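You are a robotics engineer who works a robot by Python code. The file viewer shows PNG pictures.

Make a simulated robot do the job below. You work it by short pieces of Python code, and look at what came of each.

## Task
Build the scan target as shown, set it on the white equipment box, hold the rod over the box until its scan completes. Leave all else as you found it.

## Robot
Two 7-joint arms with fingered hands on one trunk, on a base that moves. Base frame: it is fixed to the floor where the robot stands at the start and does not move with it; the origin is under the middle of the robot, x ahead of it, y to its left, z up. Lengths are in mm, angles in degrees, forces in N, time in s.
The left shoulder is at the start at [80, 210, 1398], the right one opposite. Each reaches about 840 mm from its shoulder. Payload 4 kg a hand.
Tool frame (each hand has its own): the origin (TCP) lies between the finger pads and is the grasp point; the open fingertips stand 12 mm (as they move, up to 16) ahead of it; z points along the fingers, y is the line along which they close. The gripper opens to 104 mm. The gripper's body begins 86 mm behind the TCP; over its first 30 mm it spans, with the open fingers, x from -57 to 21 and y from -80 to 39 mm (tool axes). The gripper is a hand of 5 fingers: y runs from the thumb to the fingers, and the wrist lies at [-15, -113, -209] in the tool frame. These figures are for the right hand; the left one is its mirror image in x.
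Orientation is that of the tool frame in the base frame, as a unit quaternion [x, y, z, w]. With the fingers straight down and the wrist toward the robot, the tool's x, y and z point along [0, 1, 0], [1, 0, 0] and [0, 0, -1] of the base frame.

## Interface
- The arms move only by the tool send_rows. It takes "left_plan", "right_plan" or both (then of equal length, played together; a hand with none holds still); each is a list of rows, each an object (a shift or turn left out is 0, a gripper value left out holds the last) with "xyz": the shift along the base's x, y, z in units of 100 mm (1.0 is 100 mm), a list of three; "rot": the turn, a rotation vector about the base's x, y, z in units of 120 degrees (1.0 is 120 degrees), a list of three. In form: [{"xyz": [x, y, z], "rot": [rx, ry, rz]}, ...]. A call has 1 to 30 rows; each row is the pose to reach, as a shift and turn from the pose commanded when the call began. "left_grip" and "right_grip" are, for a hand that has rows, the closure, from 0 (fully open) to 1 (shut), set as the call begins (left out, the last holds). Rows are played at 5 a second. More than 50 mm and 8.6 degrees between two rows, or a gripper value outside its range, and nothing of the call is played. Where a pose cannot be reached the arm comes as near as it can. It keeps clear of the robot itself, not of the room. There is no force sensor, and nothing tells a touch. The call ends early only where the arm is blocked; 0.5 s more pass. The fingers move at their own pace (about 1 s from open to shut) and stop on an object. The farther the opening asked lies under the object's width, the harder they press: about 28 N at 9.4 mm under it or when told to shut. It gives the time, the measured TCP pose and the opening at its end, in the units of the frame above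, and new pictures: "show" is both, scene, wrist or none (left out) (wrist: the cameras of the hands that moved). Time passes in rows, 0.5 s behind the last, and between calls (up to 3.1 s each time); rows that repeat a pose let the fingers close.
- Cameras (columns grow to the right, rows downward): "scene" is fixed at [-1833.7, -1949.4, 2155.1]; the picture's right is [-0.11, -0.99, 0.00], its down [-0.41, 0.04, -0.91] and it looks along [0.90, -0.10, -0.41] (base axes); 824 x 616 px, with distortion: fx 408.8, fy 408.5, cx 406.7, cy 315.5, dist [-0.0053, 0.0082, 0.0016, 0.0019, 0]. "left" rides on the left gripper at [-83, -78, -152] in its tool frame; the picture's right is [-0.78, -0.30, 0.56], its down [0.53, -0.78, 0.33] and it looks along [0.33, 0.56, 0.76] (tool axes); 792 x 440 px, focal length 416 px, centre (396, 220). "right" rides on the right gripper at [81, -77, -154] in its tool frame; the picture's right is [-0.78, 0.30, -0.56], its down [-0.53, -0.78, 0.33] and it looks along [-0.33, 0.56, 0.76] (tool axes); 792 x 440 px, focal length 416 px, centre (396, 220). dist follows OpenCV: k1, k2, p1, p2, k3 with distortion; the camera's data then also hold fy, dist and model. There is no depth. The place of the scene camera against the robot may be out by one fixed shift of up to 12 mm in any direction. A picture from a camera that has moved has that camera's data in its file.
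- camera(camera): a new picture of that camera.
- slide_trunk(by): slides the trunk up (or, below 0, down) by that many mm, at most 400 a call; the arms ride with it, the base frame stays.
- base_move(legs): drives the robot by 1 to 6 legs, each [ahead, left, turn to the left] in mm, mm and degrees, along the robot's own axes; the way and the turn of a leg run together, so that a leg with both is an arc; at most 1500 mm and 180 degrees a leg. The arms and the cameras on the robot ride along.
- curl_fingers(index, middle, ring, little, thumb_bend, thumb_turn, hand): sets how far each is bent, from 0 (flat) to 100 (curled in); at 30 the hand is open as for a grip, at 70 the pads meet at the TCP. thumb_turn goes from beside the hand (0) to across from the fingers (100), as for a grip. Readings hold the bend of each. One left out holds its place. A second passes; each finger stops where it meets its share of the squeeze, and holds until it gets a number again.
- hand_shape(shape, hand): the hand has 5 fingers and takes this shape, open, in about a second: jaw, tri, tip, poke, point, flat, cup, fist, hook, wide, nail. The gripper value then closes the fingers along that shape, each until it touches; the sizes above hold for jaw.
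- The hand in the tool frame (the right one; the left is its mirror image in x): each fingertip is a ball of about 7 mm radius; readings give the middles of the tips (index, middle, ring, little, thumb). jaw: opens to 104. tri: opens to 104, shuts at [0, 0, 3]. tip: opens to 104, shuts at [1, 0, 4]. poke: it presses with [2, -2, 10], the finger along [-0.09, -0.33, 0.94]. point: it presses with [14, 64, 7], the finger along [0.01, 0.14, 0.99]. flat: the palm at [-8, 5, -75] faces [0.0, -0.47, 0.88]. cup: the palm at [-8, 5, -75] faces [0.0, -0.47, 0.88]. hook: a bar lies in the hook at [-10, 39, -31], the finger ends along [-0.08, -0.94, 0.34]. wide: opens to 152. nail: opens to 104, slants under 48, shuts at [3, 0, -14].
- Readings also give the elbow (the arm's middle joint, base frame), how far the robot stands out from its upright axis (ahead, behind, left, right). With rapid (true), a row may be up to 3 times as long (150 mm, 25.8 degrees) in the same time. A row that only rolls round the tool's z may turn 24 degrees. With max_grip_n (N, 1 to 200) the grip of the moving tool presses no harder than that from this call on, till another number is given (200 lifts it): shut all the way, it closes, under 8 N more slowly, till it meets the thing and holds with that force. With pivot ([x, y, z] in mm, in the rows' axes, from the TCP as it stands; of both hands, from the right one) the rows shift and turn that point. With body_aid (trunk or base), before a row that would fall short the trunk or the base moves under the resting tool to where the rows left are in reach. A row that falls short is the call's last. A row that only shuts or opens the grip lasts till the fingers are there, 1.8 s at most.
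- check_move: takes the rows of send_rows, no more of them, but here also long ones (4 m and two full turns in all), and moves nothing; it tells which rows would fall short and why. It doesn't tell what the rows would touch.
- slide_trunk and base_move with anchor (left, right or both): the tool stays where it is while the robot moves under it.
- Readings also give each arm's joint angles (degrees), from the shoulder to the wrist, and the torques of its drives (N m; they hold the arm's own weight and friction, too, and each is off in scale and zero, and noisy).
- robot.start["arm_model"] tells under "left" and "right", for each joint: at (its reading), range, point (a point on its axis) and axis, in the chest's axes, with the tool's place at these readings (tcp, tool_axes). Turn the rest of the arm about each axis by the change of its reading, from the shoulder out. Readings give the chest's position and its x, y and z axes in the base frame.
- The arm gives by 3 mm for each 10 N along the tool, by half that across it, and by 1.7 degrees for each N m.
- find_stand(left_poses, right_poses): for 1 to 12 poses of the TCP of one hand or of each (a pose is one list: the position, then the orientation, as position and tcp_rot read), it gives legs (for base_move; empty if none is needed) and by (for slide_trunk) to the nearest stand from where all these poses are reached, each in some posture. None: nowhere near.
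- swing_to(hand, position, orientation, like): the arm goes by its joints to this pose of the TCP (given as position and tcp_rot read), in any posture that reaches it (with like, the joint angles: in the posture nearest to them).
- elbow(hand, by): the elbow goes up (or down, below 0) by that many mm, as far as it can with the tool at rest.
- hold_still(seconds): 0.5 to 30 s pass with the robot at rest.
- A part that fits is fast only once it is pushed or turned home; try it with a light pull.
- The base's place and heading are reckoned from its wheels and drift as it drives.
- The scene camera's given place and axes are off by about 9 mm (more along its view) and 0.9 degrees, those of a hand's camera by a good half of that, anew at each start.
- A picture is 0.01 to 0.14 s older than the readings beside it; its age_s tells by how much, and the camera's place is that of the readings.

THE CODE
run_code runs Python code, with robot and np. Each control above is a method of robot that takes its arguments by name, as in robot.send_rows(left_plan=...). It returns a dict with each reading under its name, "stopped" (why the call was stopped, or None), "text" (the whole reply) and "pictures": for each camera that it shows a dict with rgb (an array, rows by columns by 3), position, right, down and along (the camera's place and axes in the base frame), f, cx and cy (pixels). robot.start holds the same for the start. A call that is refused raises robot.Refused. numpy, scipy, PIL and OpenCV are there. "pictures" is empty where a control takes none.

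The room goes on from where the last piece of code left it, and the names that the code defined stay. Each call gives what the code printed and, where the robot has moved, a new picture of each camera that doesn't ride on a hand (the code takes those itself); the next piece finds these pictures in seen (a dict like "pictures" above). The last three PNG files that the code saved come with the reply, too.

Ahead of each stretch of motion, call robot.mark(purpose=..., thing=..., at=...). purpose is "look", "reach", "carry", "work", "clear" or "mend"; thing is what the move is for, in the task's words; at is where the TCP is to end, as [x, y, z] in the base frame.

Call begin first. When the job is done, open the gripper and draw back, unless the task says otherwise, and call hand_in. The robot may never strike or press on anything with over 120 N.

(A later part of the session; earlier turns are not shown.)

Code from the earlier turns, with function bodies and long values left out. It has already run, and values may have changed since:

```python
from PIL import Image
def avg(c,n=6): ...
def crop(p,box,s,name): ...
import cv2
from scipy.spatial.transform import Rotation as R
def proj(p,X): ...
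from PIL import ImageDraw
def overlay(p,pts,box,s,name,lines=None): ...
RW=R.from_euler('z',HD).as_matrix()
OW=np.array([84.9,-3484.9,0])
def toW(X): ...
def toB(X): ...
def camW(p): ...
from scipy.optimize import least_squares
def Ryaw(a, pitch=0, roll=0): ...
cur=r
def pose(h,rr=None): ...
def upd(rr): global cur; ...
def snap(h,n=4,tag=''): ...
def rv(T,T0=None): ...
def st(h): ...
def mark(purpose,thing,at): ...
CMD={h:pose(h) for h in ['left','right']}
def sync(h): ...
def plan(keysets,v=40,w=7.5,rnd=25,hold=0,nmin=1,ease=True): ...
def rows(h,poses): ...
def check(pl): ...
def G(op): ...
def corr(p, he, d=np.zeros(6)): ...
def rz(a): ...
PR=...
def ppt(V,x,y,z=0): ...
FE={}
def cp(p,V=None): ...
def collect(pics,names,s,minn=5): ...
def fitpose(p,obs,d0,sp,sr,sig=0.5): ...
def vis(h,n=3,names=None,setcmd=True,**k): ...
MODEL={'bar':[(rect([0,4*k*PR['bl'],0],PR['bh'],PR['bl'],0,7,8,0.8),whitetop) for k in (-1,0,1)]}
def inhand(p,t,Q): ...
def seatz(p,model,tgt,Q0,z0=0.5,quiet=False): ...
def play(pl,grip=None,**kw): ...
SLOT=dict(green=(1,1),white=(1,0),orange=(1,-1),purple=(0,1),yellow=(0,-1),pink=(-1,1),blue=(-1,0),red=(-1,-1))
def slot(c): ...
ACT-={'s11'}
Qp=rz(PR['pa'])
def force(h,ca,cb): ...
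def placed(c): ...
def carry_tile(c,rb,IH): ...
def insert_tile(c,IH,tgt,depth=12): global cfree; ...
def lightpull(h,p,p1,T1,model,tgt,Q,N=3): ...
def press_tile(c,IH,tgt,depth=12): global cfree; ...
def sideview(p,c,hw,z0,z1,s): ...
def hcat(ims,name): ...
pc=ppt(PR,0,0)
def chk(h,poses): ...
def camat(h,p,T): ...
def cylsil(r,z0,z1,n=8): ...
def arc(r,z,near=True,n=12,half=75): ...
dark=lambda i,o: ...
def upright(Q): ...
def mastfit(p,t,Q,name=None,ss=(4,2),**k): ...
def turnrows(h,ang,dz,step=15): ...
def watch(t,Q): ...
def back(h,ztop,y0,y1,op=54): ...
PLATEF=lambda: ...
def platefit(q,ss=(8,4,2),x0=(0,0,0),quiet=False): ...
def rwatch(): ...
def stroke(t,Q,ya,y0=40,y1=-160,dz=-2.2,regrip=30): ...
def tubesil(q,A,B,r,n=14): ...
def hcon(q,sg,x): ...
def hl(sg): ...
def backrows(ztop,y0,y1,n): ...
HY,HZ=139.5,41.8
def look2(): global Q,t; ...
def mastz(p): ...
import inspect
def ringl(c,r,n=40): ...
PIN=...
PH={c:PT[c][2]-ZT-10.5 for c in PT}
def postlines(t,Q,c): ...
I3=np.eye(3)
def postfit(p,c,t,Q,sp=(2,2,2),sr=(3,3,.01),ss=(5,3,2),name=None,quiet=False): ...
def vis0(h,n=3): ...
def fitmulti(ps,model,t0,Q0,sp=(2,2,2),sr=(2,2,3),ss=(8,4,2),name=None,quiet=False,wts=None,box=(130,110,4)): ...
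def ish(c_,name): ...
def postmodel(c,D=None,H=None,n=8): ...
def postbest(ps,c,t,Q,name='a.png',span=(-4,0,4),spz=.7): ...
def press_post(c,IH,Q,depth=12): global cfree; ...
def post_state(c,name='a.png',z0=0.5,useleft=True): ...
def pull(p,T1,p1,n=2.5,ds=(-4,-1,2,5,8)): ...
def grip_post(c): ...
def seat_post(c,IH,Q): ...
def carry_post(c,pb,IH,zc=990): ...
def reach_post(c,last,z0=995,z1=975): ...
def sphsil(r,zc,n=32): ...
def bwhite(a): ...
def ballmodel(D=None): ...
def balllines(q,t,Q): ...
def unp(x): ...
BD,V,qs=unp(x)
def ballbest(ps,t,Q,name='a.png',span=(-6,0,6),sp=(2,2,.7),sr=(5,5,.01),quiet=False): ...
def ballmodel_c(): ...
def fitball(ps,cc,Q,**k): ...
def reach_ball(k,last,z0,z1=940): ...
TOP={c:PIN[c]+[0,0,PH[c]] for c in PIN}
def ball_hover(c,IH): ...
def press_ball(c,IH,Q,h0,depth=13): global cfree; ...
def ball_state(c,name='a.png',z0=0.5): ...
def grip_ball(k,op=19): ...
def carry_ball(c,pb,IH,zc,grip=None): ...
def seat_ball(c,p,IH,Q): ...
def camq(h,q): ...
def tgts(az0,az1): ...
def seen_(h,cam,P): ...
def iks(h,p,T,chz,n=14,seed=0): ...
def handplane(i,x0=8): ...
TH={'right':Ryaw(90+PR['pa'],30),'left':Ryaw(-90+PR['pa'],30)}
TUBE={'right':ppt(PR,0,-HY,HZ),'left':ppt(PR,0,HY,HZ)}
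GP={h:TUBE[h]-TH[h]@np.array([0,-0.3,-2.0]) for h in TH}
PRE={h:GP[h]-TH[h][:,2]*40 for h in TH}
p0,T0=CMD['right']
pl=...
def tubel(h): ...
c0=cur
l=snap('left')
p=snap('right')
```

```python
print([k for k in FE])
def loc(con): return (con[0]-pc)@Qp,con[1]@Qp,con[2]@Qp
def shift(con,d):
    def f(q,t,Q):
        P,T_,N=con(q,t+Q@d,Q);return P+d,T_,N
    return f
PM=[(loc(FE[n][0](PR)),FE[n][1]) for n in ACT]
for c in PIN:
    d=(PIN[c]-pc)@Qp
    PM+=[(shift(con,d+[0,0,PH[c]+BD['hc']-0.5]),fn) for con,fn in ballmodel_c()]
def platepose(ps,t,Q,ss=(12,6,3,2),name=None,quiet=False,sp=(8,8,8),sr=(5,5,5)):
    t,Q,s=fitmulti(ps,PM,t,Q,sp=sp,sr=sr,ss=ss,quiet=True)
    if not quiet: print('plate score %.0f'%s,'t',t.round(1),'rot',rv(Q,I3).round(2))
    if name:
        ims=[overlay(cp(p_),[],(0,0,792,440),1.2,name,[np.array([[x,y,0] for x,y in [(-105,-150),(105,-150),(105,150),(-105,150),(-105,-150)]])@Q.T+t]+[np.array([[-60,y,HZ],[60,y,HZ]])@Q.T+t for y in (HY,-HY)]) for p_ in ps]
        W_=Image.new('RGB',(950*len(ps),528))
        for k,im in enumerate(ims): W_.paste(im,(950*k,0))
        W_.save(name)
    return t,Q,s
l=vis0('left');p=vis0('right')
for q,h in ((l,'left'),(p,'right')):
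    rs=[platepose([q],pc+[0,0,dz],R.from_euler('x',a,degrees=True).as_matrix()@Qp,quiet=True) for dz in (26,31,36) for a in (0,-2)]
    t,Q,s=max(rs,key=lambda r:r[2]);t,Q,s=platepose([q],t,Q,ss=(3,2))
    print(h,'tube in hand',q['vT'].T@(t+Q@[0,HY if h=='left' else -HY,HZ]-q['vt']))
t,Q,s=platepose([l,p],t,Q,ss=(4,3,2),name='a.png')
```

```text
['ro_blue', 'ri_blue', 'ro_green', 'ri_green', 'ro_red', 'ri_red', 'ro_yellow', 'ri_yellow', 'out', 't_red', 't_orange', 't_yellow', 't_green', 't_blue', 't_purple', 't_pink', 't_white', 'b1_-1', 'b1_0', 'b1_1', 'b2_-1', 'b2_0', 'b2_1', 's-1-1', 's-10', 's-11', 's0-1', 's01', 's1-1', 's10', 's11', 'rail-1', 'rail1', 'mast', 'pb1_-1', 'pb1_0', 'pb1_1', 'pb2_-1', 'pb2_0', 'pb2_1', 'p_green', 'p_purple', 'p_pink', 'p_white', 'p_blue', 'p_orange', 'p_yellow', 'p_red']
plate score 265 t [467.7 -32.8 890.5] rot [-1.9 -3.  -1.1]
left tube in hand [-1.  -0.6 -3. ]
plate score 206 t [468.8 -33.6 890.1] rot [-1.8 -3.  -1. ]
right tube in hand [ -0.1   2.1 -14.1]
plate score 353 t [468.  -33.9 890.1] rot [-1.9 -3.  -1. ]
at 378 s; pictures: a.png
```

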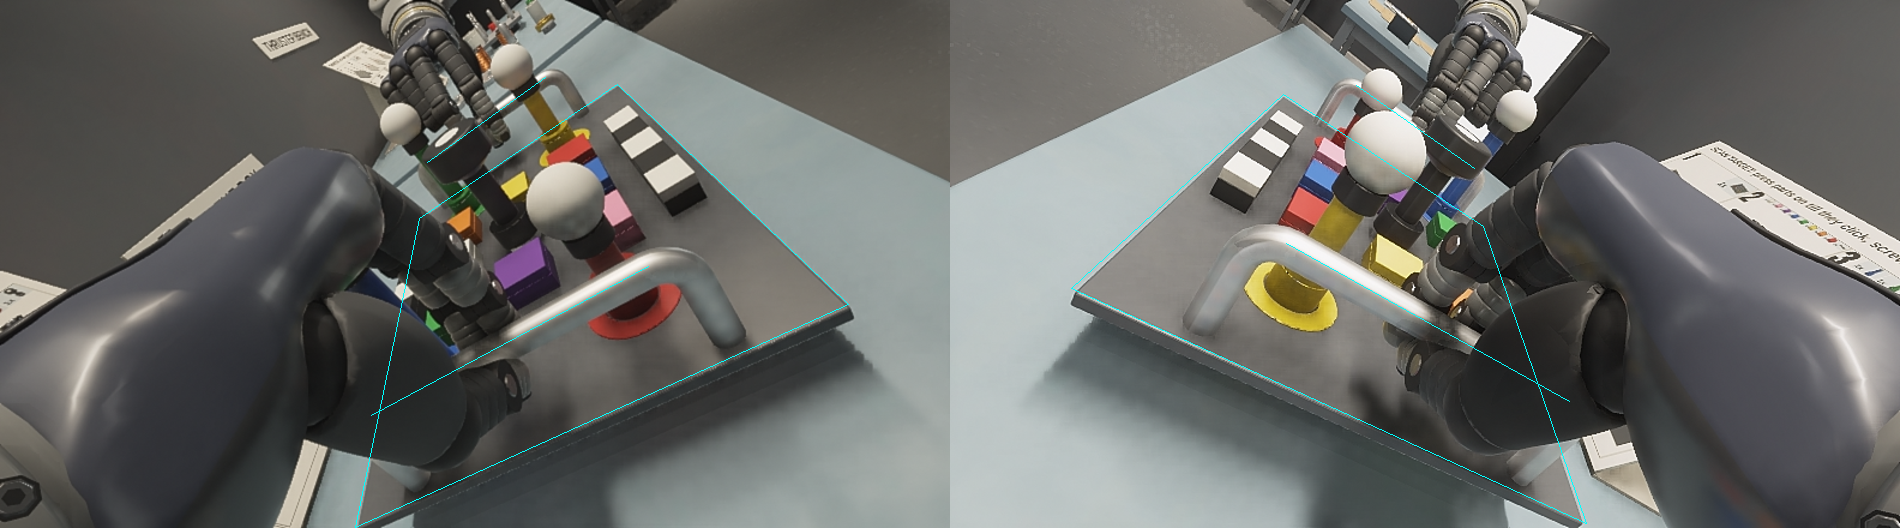

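```python
PIH={h:inhand(q,t,Q) for h,q in (('left',l),('right',p))}
robot.mark(purpose='carry',thing='scan target',at=[-450,-3150,1025])
upd(robot.slide_trunk(by=100))
rr=upd(robot.base_move(legs=[[-300,0,0],[-380,0,-52]]));print(rr['stopped'],rr['robot x, y, heading'],cur['left_opening'],cur['right_opening'])
def reframe():
    global OW,RW
    x,y,a=cur['robot x, y, heading'];OW=np.array([x,y,0.]);RW=rz(a)
    for h in ('left','right'): sync(h)
OW0,RW0=OW.copy(),RW.copy();print(OW0,rv(RW0,I3))
CMDrel={h:(CMD[h][0]+[0,0,100],CMD[h][1]) for h in CMD}
reframe();st('left');st('right');print(CMDrel['left'][0],CMDrel['right'][0])
ROOM=[]
def toBcam(q):
    q=dict(q);q['position']=toB(q['position'])
    for k in ('right','down','along'): q[k]=RW@q[k]
    return q
def lookround(names=('a.png','b.png')):
    l=vis0('left',6);p=vis0('right',6)
    for q,h,nm in ((l,'left',names[0]),(p,'right',names[1])):
        t,Q,s=platepose([q],q['vt']+q['vT']@PIH[h][0],q['vT']@PIH[h][1],ss=(6,3,2),quiet=True);PIH[h]=inhand(q,t,Q)
        print(h,'score %.0f'%s,'plate',t.round(1),rv(Q,I3).round(1),'tube in hand',q['vT'].T@(t+Q@[0,HY if h=='left' else -HY,HZ]-q['vt']))
        ROOM.append(toBcam(cp(q)))
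        if nm: Image.fromarray(np.clip(255*(q['rgb']/255.)**0.75,0,255).astype(np.uint8)).resize((1426,792),Image.BICUBIC).save(nm)
    return l,p
l,p=lookround()
```

```text
None [104.6, -2827.1, -130.2] 0.0 0.0
[   84.9 -3484.9     0. ] [  0.    0.  -77.5]
left tcp [ 469.6  102.5 1026. ] rot [-24.3 -22.8 -89. ] open 0.0 q [51.1, 50.8, -85.9, 64.7, 121.9, -71.7, -96.1] t 384.3
right tcp [ 463.  -167.1 1022.4] rot [ 23.3 -23.1  86.4] open 0.0 q [59.8, 48.9, -82.3, 63.6, 117.8, -79.5, -98.1] t 384.3
[ 469.5  108.5 1030.3] [ 463.3 -167.9 1030.3]
left score 34 plate [470.7 -35.6 991.3] [-2.  -3.9  0.3] tube in hand [-3.7 -1.4 -3.7]
right score 41 plate [469.6 -26.3 989.9] [-0.2 -7.  -0.9] tube in hand [ 1.2  6.1 -6.6]
at 384 s; pictures: scene, a.png, b.png
```

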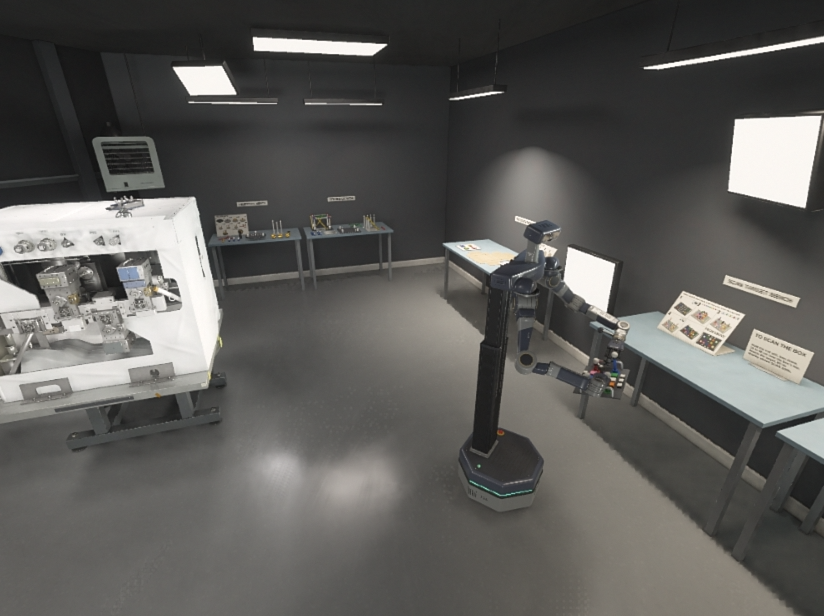

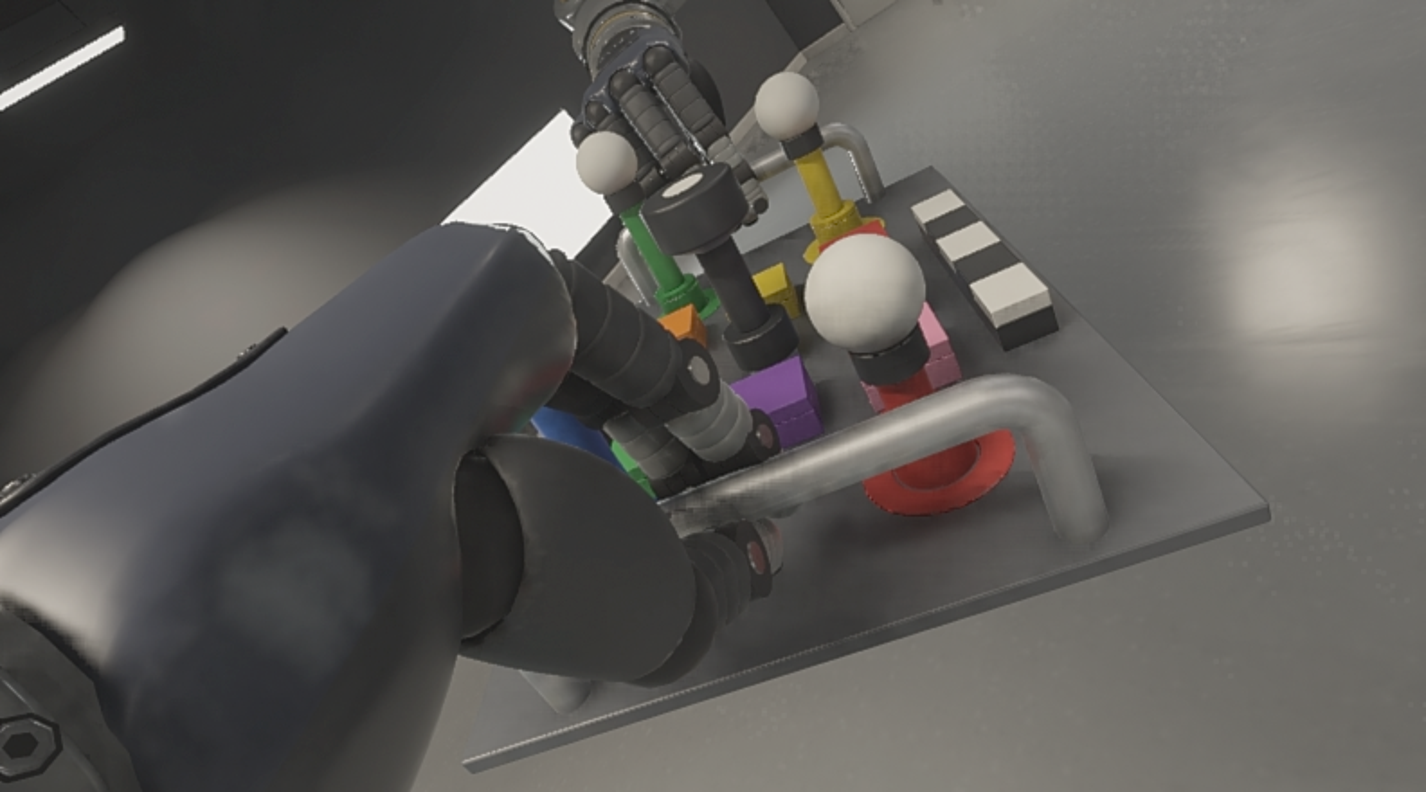

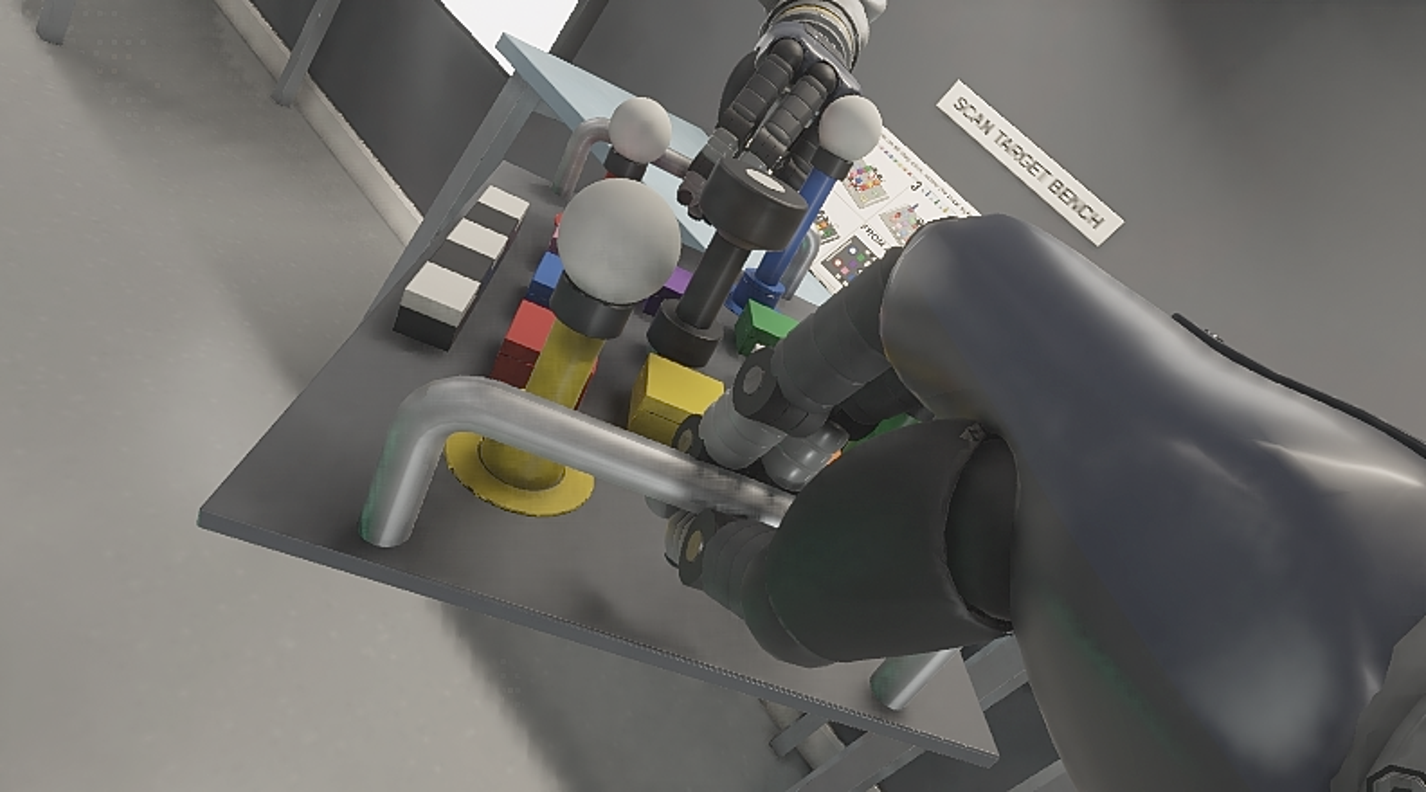

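```python
print(cur['left_fingertips'],cur['right_fingertips'],cur['left_bend'],cur['right_bend'])
def pnp(q,pts,uvs,t,Q):
    q=cp(q);f=lambda x:(proj(q,np.array(pts)@(R.from_rotvec(x[3:]).as_matrix()@Q).T+t+x[:3])-np.array(uvs)/1.8).ravel()
    so=least_squares(f,np.zeros(6));return t+so.x[:3],R.from_rotvec(so.x[3:]).as_matrix()@Q,np.abs(so.fun).max()
bz=lambda c:list((PIN[c]-pc)@Qp+[0,0,PH[c]+22])
t,Q,e=pnp(l,[(-105,150,0),(105,150,0),(-105,-150,0),bz('red'),bz('yellow'),bz('green')],[(1268,505),(463,762),(932,166),(865,291),(787,104),(606,162)],np.array([470,-33,990.]),Qp);print(t,rv(Q,I3),e)
t,Q,s=platepose([l,p],t,Q,ss=(6,3,2),name='a.png')
for q,h in ((l,'left'),(p,'right')):
    t1,Q1,s=platepose([q],t,Q,ss=(4,3,2));PIH[h]=inhand(q,t1,Q1);print(h,'tube mid in hand',q['vT'].T@(t1+Q1@[0,HY if h=='left' else -HY,HZ]-q['vt']),'dir',q['vT'].T@Q1[:,0])
```

```text
[[-9.8, 5.9, 3.5], [8.0, 2.3, 2.3], [25.3, -4.1, -65.8], [37.1, -5.3, -70.9], [0.1, -4.0, 1.8]] [[9.6, 4.6, 4.0], [-8.5, -2.3, 0.5], [-25.1, -4.0, -66.2], [-36.6, -4.1, -70.6], [0.2, -3.1, 0.5]] [69.0, 72.0, 100.0, 100.0, 70.0, 100.0] [68.0, 73.0, 100.0, 100.0, 72.0, 100.0]
[473.2 -34.4 994.8] [ -0.3 -12.2  -0.8] 2.914435753521502
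plate score 298 t [472.9 -34.  995.4] rot [  0.  -11.9  -0.8]
plate score 199 t [473.3 -33.  996. ] rot [ -0.  -12.   -0.8]
left tube mid in hand [ -4.7   2.  -12.1] dir [ 1.   0.1 -0.2]
plate score 225 t [472.6 -33.  995. ] rot [  0.2 -11.9  -0.6]
right tube mid in hand [  0.8   1.6 -13. ] dir [-1.   0.1 -0.2]
at 384 s; pictures: a.png
```

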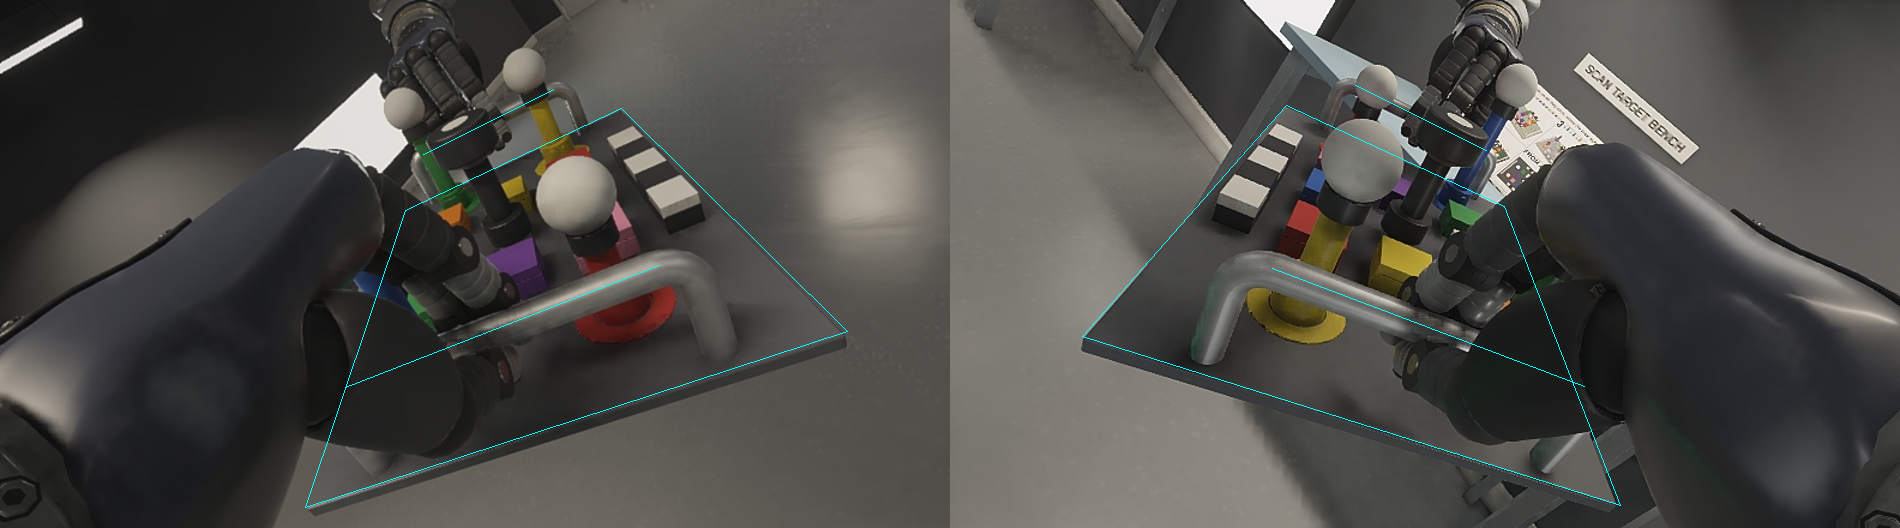

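```python
def moveplate(t0,Q0,t1,Q1,**k):
    Rm=Q1@Q0.T
    return plan({h:[(t1+Rm@(CMD[h][0]-t0),Rm@CMD[h][1])] for h in ('left','right')},**k)
piv=t+Q@[0,0,HZ];Rm=R.from_euler('y',12,degrees=True).as_matrix()
pl=moveplate(piv,I3,piv,Rm,w=4);check(pl);play(pl)
robot.mark(purpose='carry',thing='scan target',at=[-380,-2650,1025])
rr=upd(robot.base_move(legs=[[0,0,-42]]));print(rr['stopped'],rr['robot x, y, heading'],cur['left_opening'],cur['right_opening']);reframe()
def lookround(names=('a.png','b.png')):
    l=vis0('left',6);p=vis0('right',6)
    for q,h,nm in ((l,'left',names[0]),(p,'right',names[1])):
        t0,Q0=q['vt']+q['vT']@PIH[h][0],q['vT']@PIH[h][1];pv=t0+Q0@[0,0,HZ];rs=[]
        for a in (0,-4,4,-8,8,-12,12):
            Q1=R.from_euler('y',a,degrees=True).as_matrix()@Q0;rs.append(platepose([q],pv-Q1@[0,0,HZ],Q1,ss=(8,4,2),quiet=True))
            if rs[-1][2]>150: break
        t,Q,s=max(rs,key=lambda r:r[2]);PIH[h]=inhand(q,t,Q)
        print(h,'score %.0f'%s,'plate',t.round(1),rv(Q,I3).round(1),'tube in hand',q['vT'].T@(t+Q@[0,HY if h=='left' else -HY,HZ]-q['vt']))
        ROOM.append(toBcam(cp(q)))
        if nm: Image.fromarray(np.clip(255*(q['rgb']/255.)**0.75,0,255).astype(np.uint8)).resize((1426,792),Image.BICUBIC).save(nm)
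    return l,p
l,p=lookround()
def pano(q,az0,az1,el0=-40,el1=25,s=8):
    az=np.radians(np.arange(az1,az0,-1/s));el=np.radians(np.arange(el1,el0,-1/s));A,E=np.meshgrid(az,el)
    D=np.stack([np.cos(E)*np.cos(A),np.cos(E)*np.sin(A),np.sin(E)],-1);z=D@q['along']
    u=np.where(z>0.05,q['cx']+q['f']*(D@q['right'])/np.maximum(z,.05),-99).astype(np.float32);v=(q['cy']+q['f']*(D@q['down'])/np.maximum(z,.05)).astype(np.float32)
    im=Image.fromarray(np.clip(255*(cv2.remap(q['rgb'],u,v,cv2.INTER_CUBIC)/255.)**0.7,0,255).astype(np.uint8));d=ImageDraw.Draw(im)
    for a in range(int(az0)//10*10+10,int(az1),10): d.line([(az1-a)*s,0,(az1-a)*s,10],fill=(255,255,0));d.text(((az1-a)*s+2,10),str(a),fill=(255,255,0))
    for e in range(el0//10*10+10,el1,10): d.line([0,(el1-e)*s,10,(el1-e)*s],fill=(255,255,0));d.text((12,(el1-e)*s),str(e),fill=(255,255,0))
    return im
def vcat(ims,name):
    W_=Image.new('RGB',(max(i.width for i in ims),sum(i.height for i in ims)));y=0
    for i in ims: W_.paste(i,(0,y));y+=i.height
    W_.save(name)
vcat([pano(ROOM[0],60,220),pano(ROOM[2],60,220)],'c.png')
```

```text
every row is in reach
left fingertips at the last pose, as now bent (base frame): [[-115.0, -3236.0, 1028.0], [-124.0, -3252.0, 1024.0], [-113.0, -3300.0, 1074.0], [-119.0, -3311.0, 1076.0], [-114.0, -3250.0, 1024.0]]
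right fingertips at the last pose, as now bent (base frame): [[-307.0, -3066.0, 1024.0], [-326.0, -3073.0, 1021.0], [-369.0, -3071.0, 1073.0], [-380.0, -3079.0, 1075.0], [-320.0, -3066.0, 1022.0]]
None [104.7, -2822.5, -173.0] 0.0 0.0
left score 144 plate [465.4 -29.8 992.3] [ 0.1 -2.4 -0.9] tube in hand [ -4.1   0.1 -13.6]
right score 168 plate [462.6 -31.6 992.8] [ 0.2 -2.1 -0.9] tube in hand [  0.8   0.2 -14.8]
at 388 s; pictures: scene, a.png, b.png, c.png
```

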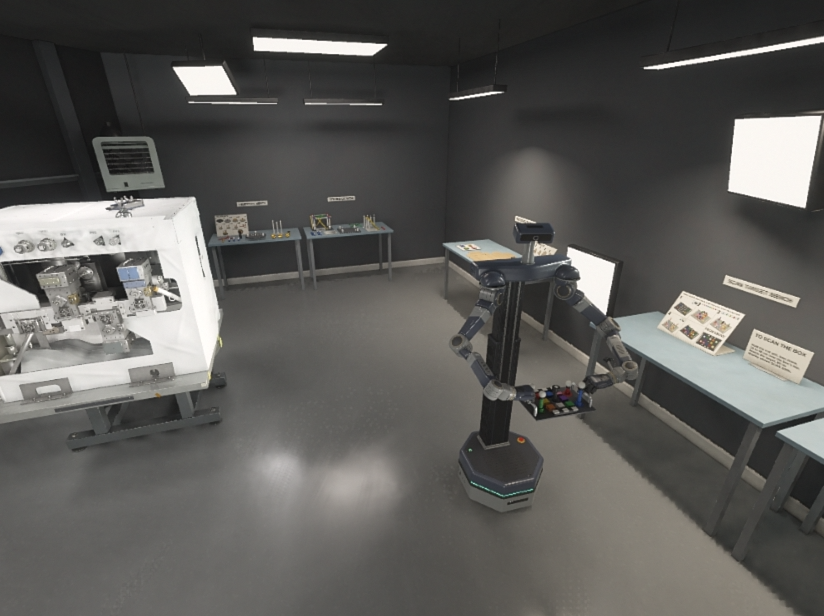

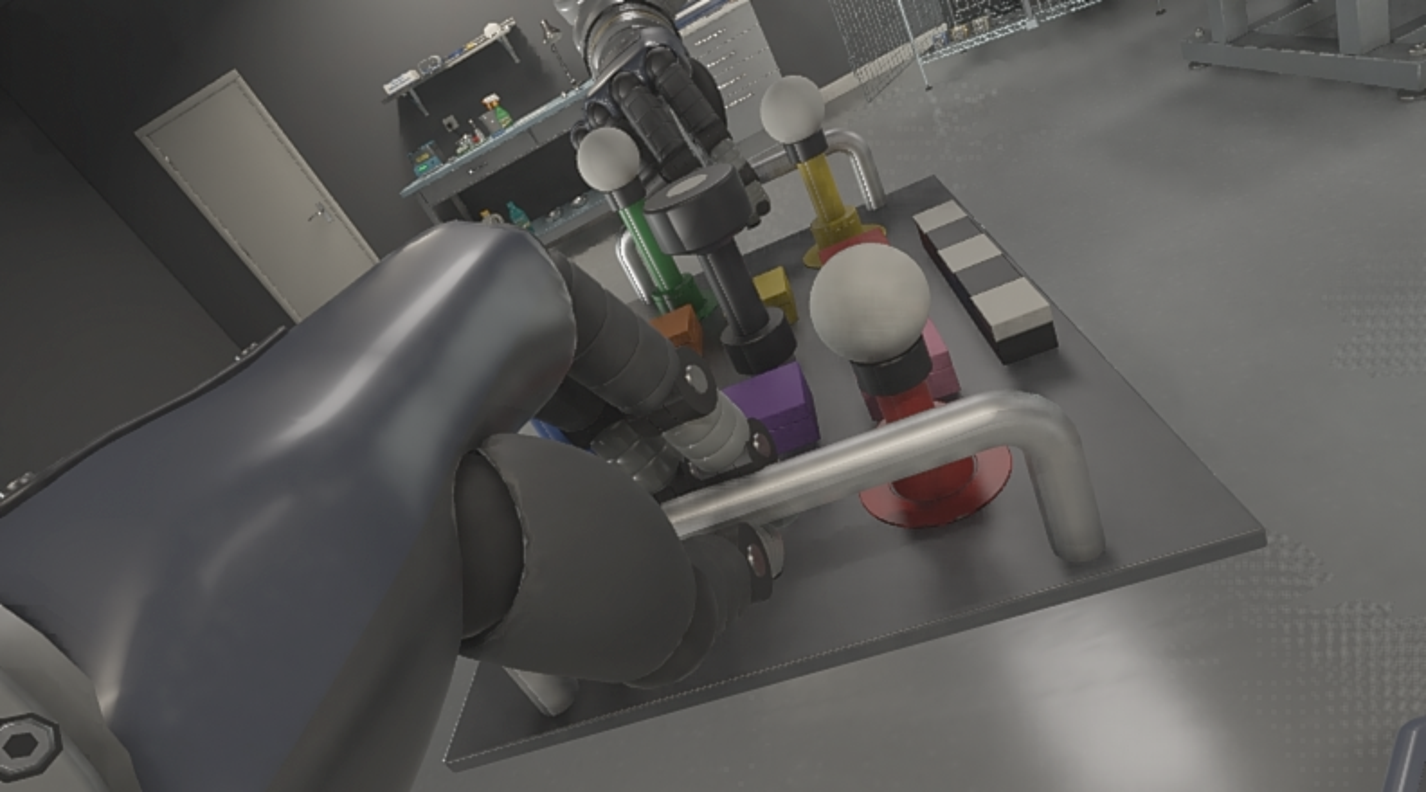

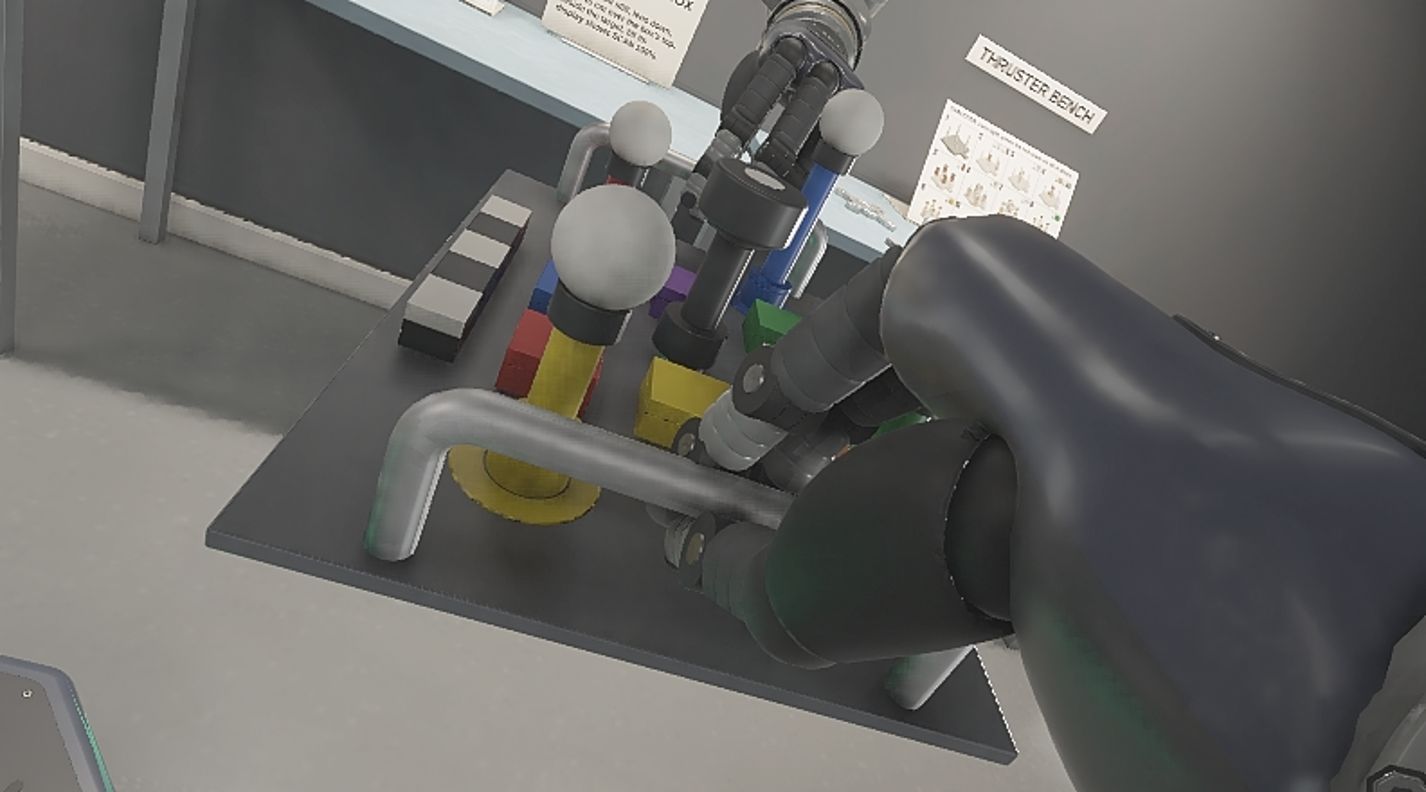

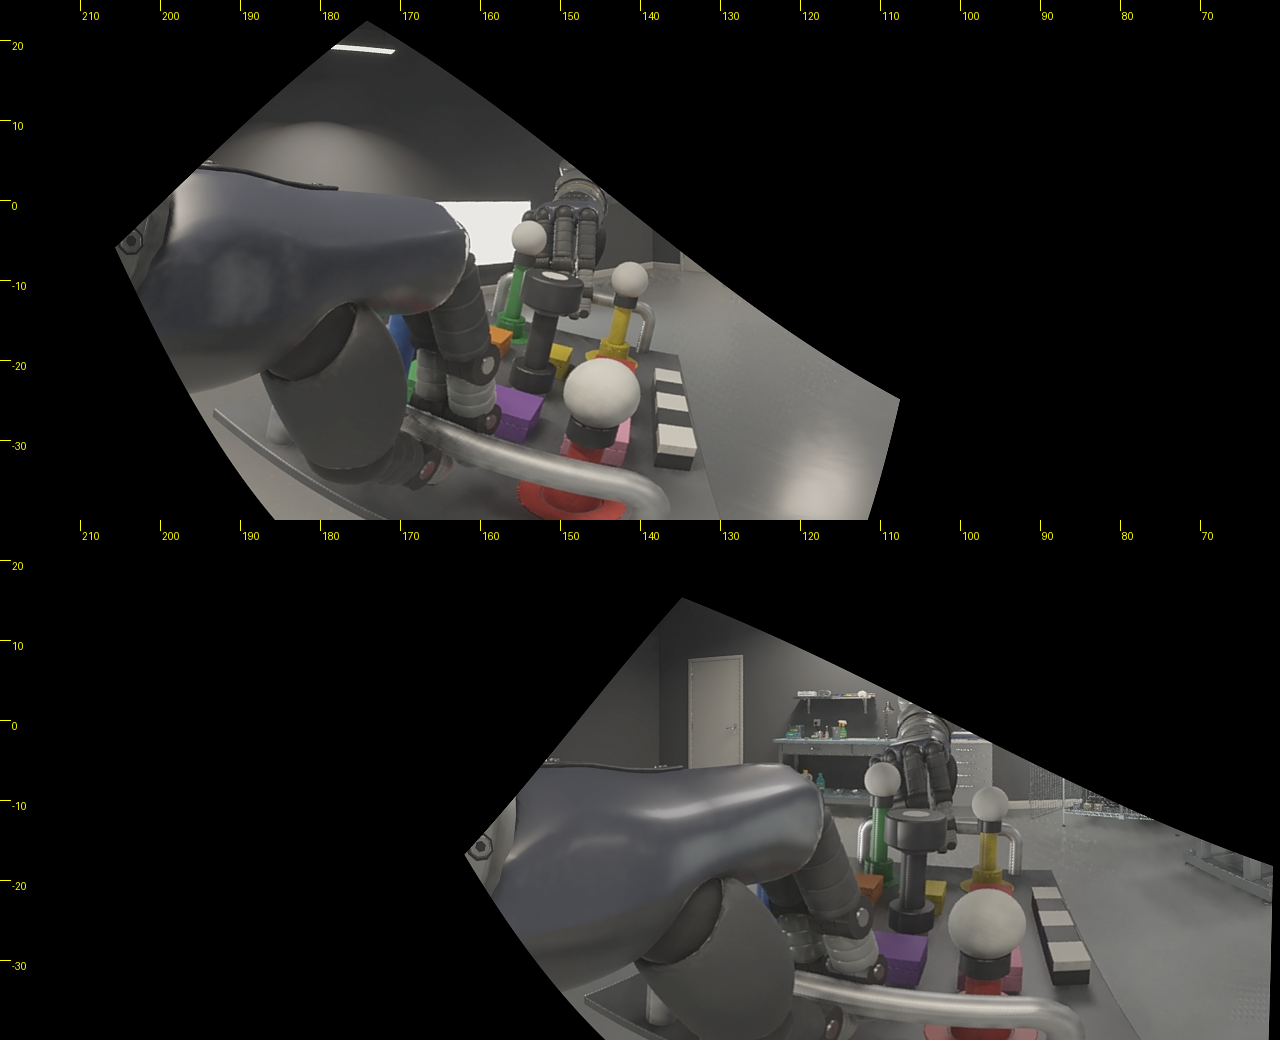

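```python
q=toBcam(cp(vis0('left',24)));vcat([pano(q,92,128,-14,8,36),pano(q,60,96,-24,-2,36)],'a.png')
vcat([pano(ROOM[0],130,175,-16,6,30)],'b.png');print(q['position'],ROOM[0]['position'])
```

```text
[ -283.  -3116.4  1130.7] [   30.6 -3292.4  1122.3]
at 388 s; pictures: a.png, b.png
```

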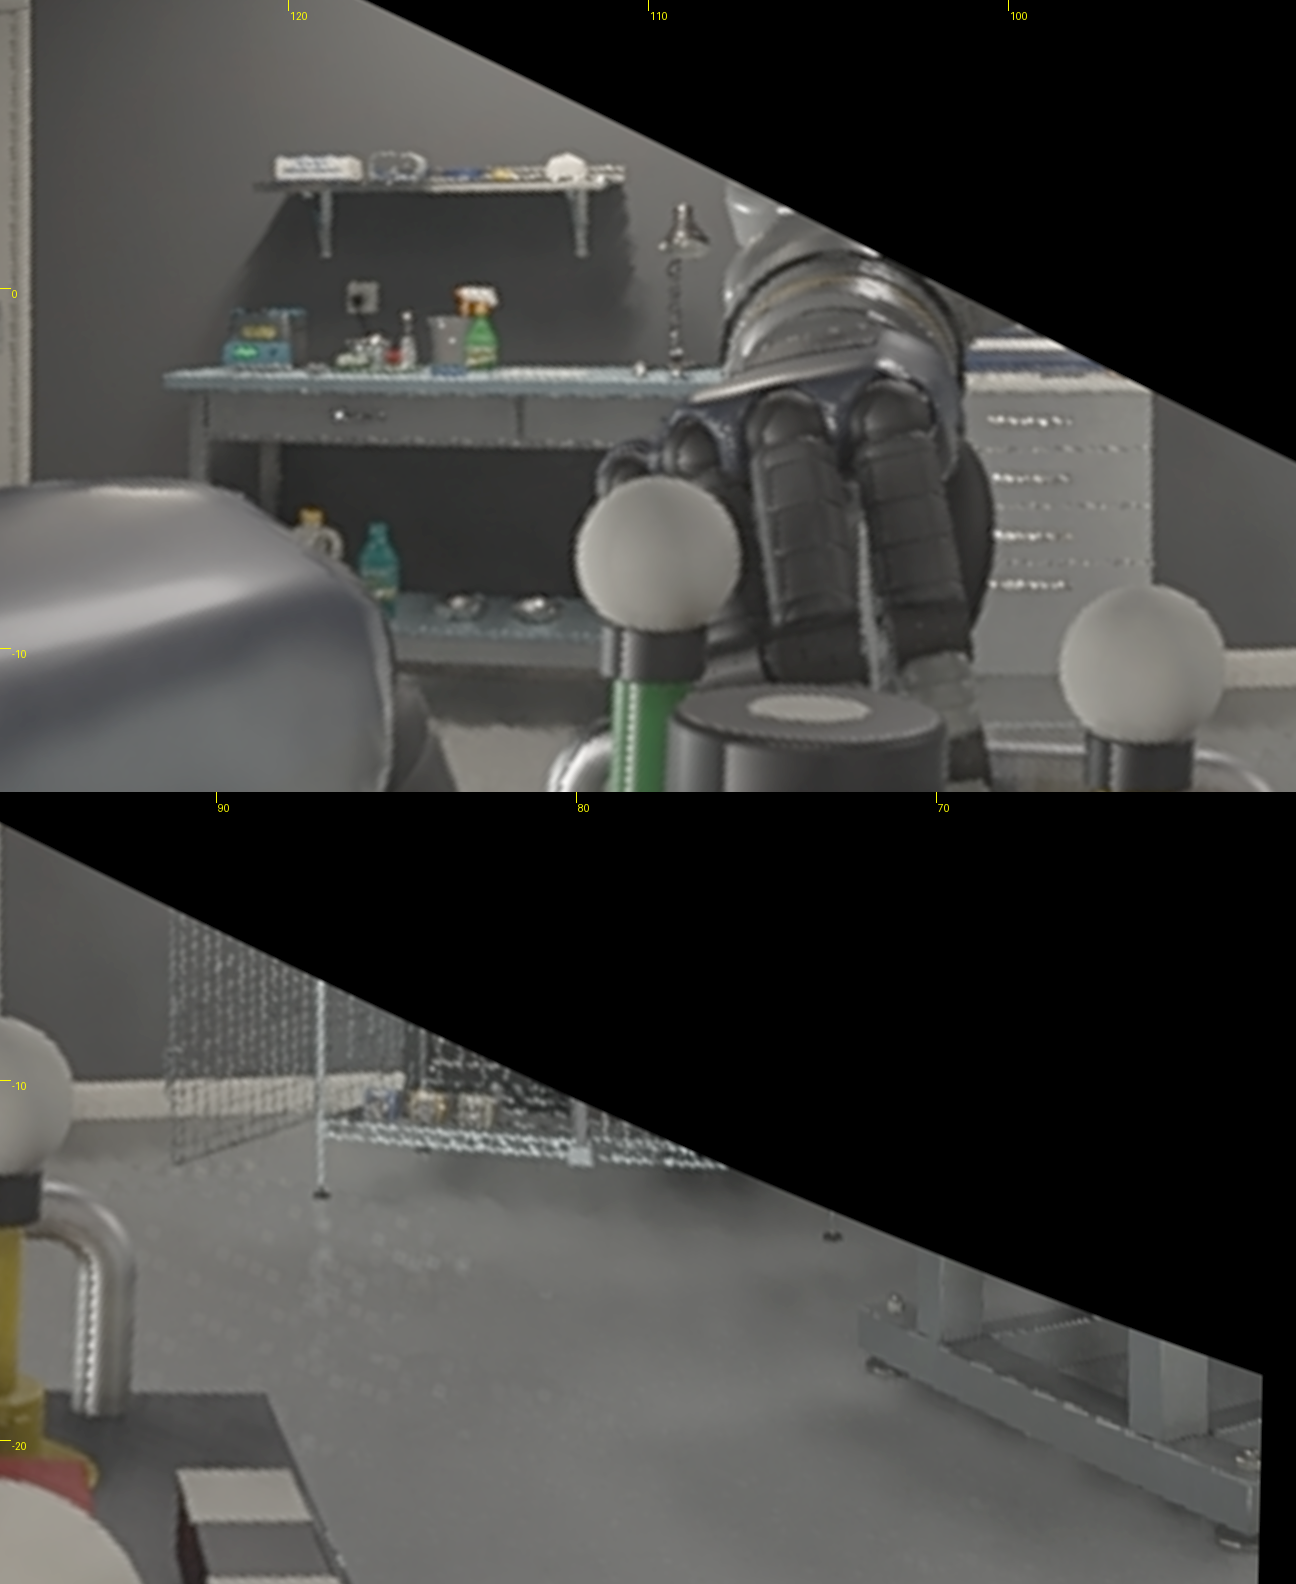

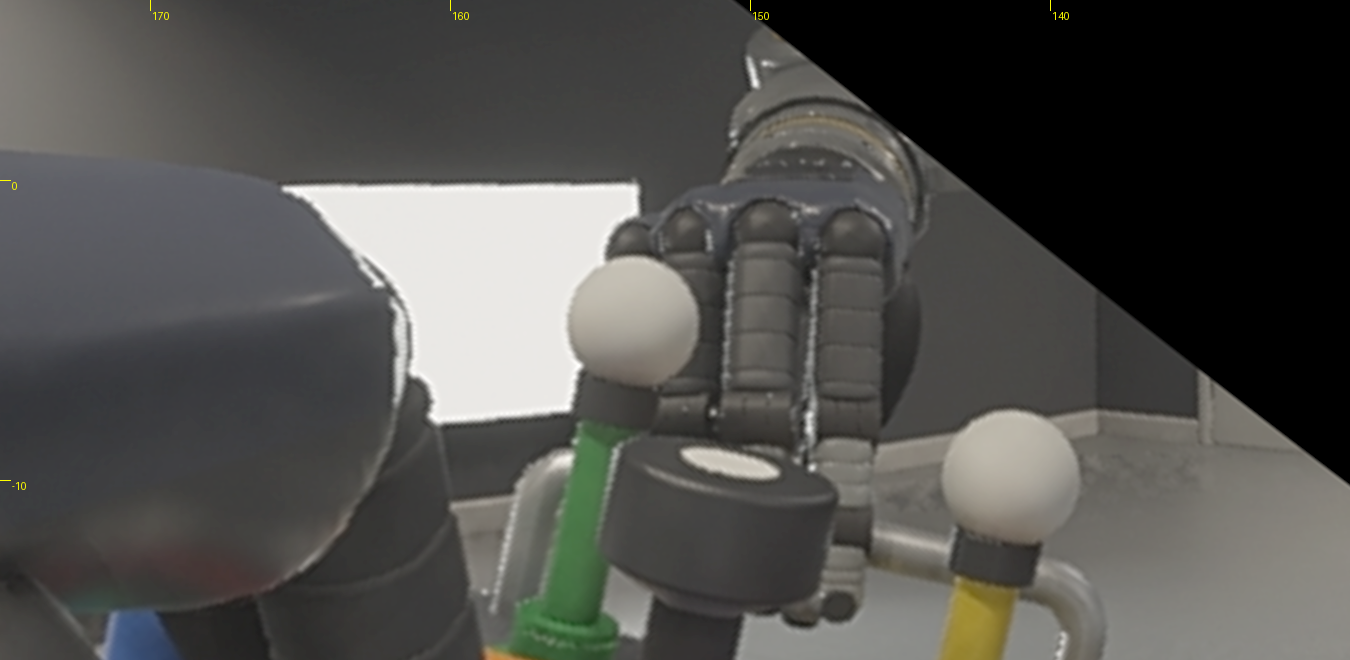

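```python
robot.mark(purpose='carry',thing='scan target',at=[-100,-2380,1025])
rr=upd(robot.base_move(legs=[[0,0,-47]]));print(rr['stopped'],rr['robot x, y, heading'],cur['left_opening'],cur['right_opening']);reframe()
l,p=lookround()
vcat([pano(ROOM[-2],35,115,-25,18,16),pano(ROOM[-1],165,245,-25,18,16)],'c.png')
```

```text
None [102.6, -2827.1, 140.0] 0.0 0.0
left score 142 plate [466.6 -37.4 993.1] [ 0.1 -2.4 -1. ] tube in hand [ -4.1  -0.3 -14.5]
right score 136 plate [464.2 -40.5 990.3] [-0.1 -2.3 -1.1] tube in hand [  0.5  -0.4 -15.7]
at 391 s; pictures: scene, a.png, b.png, c.png
```

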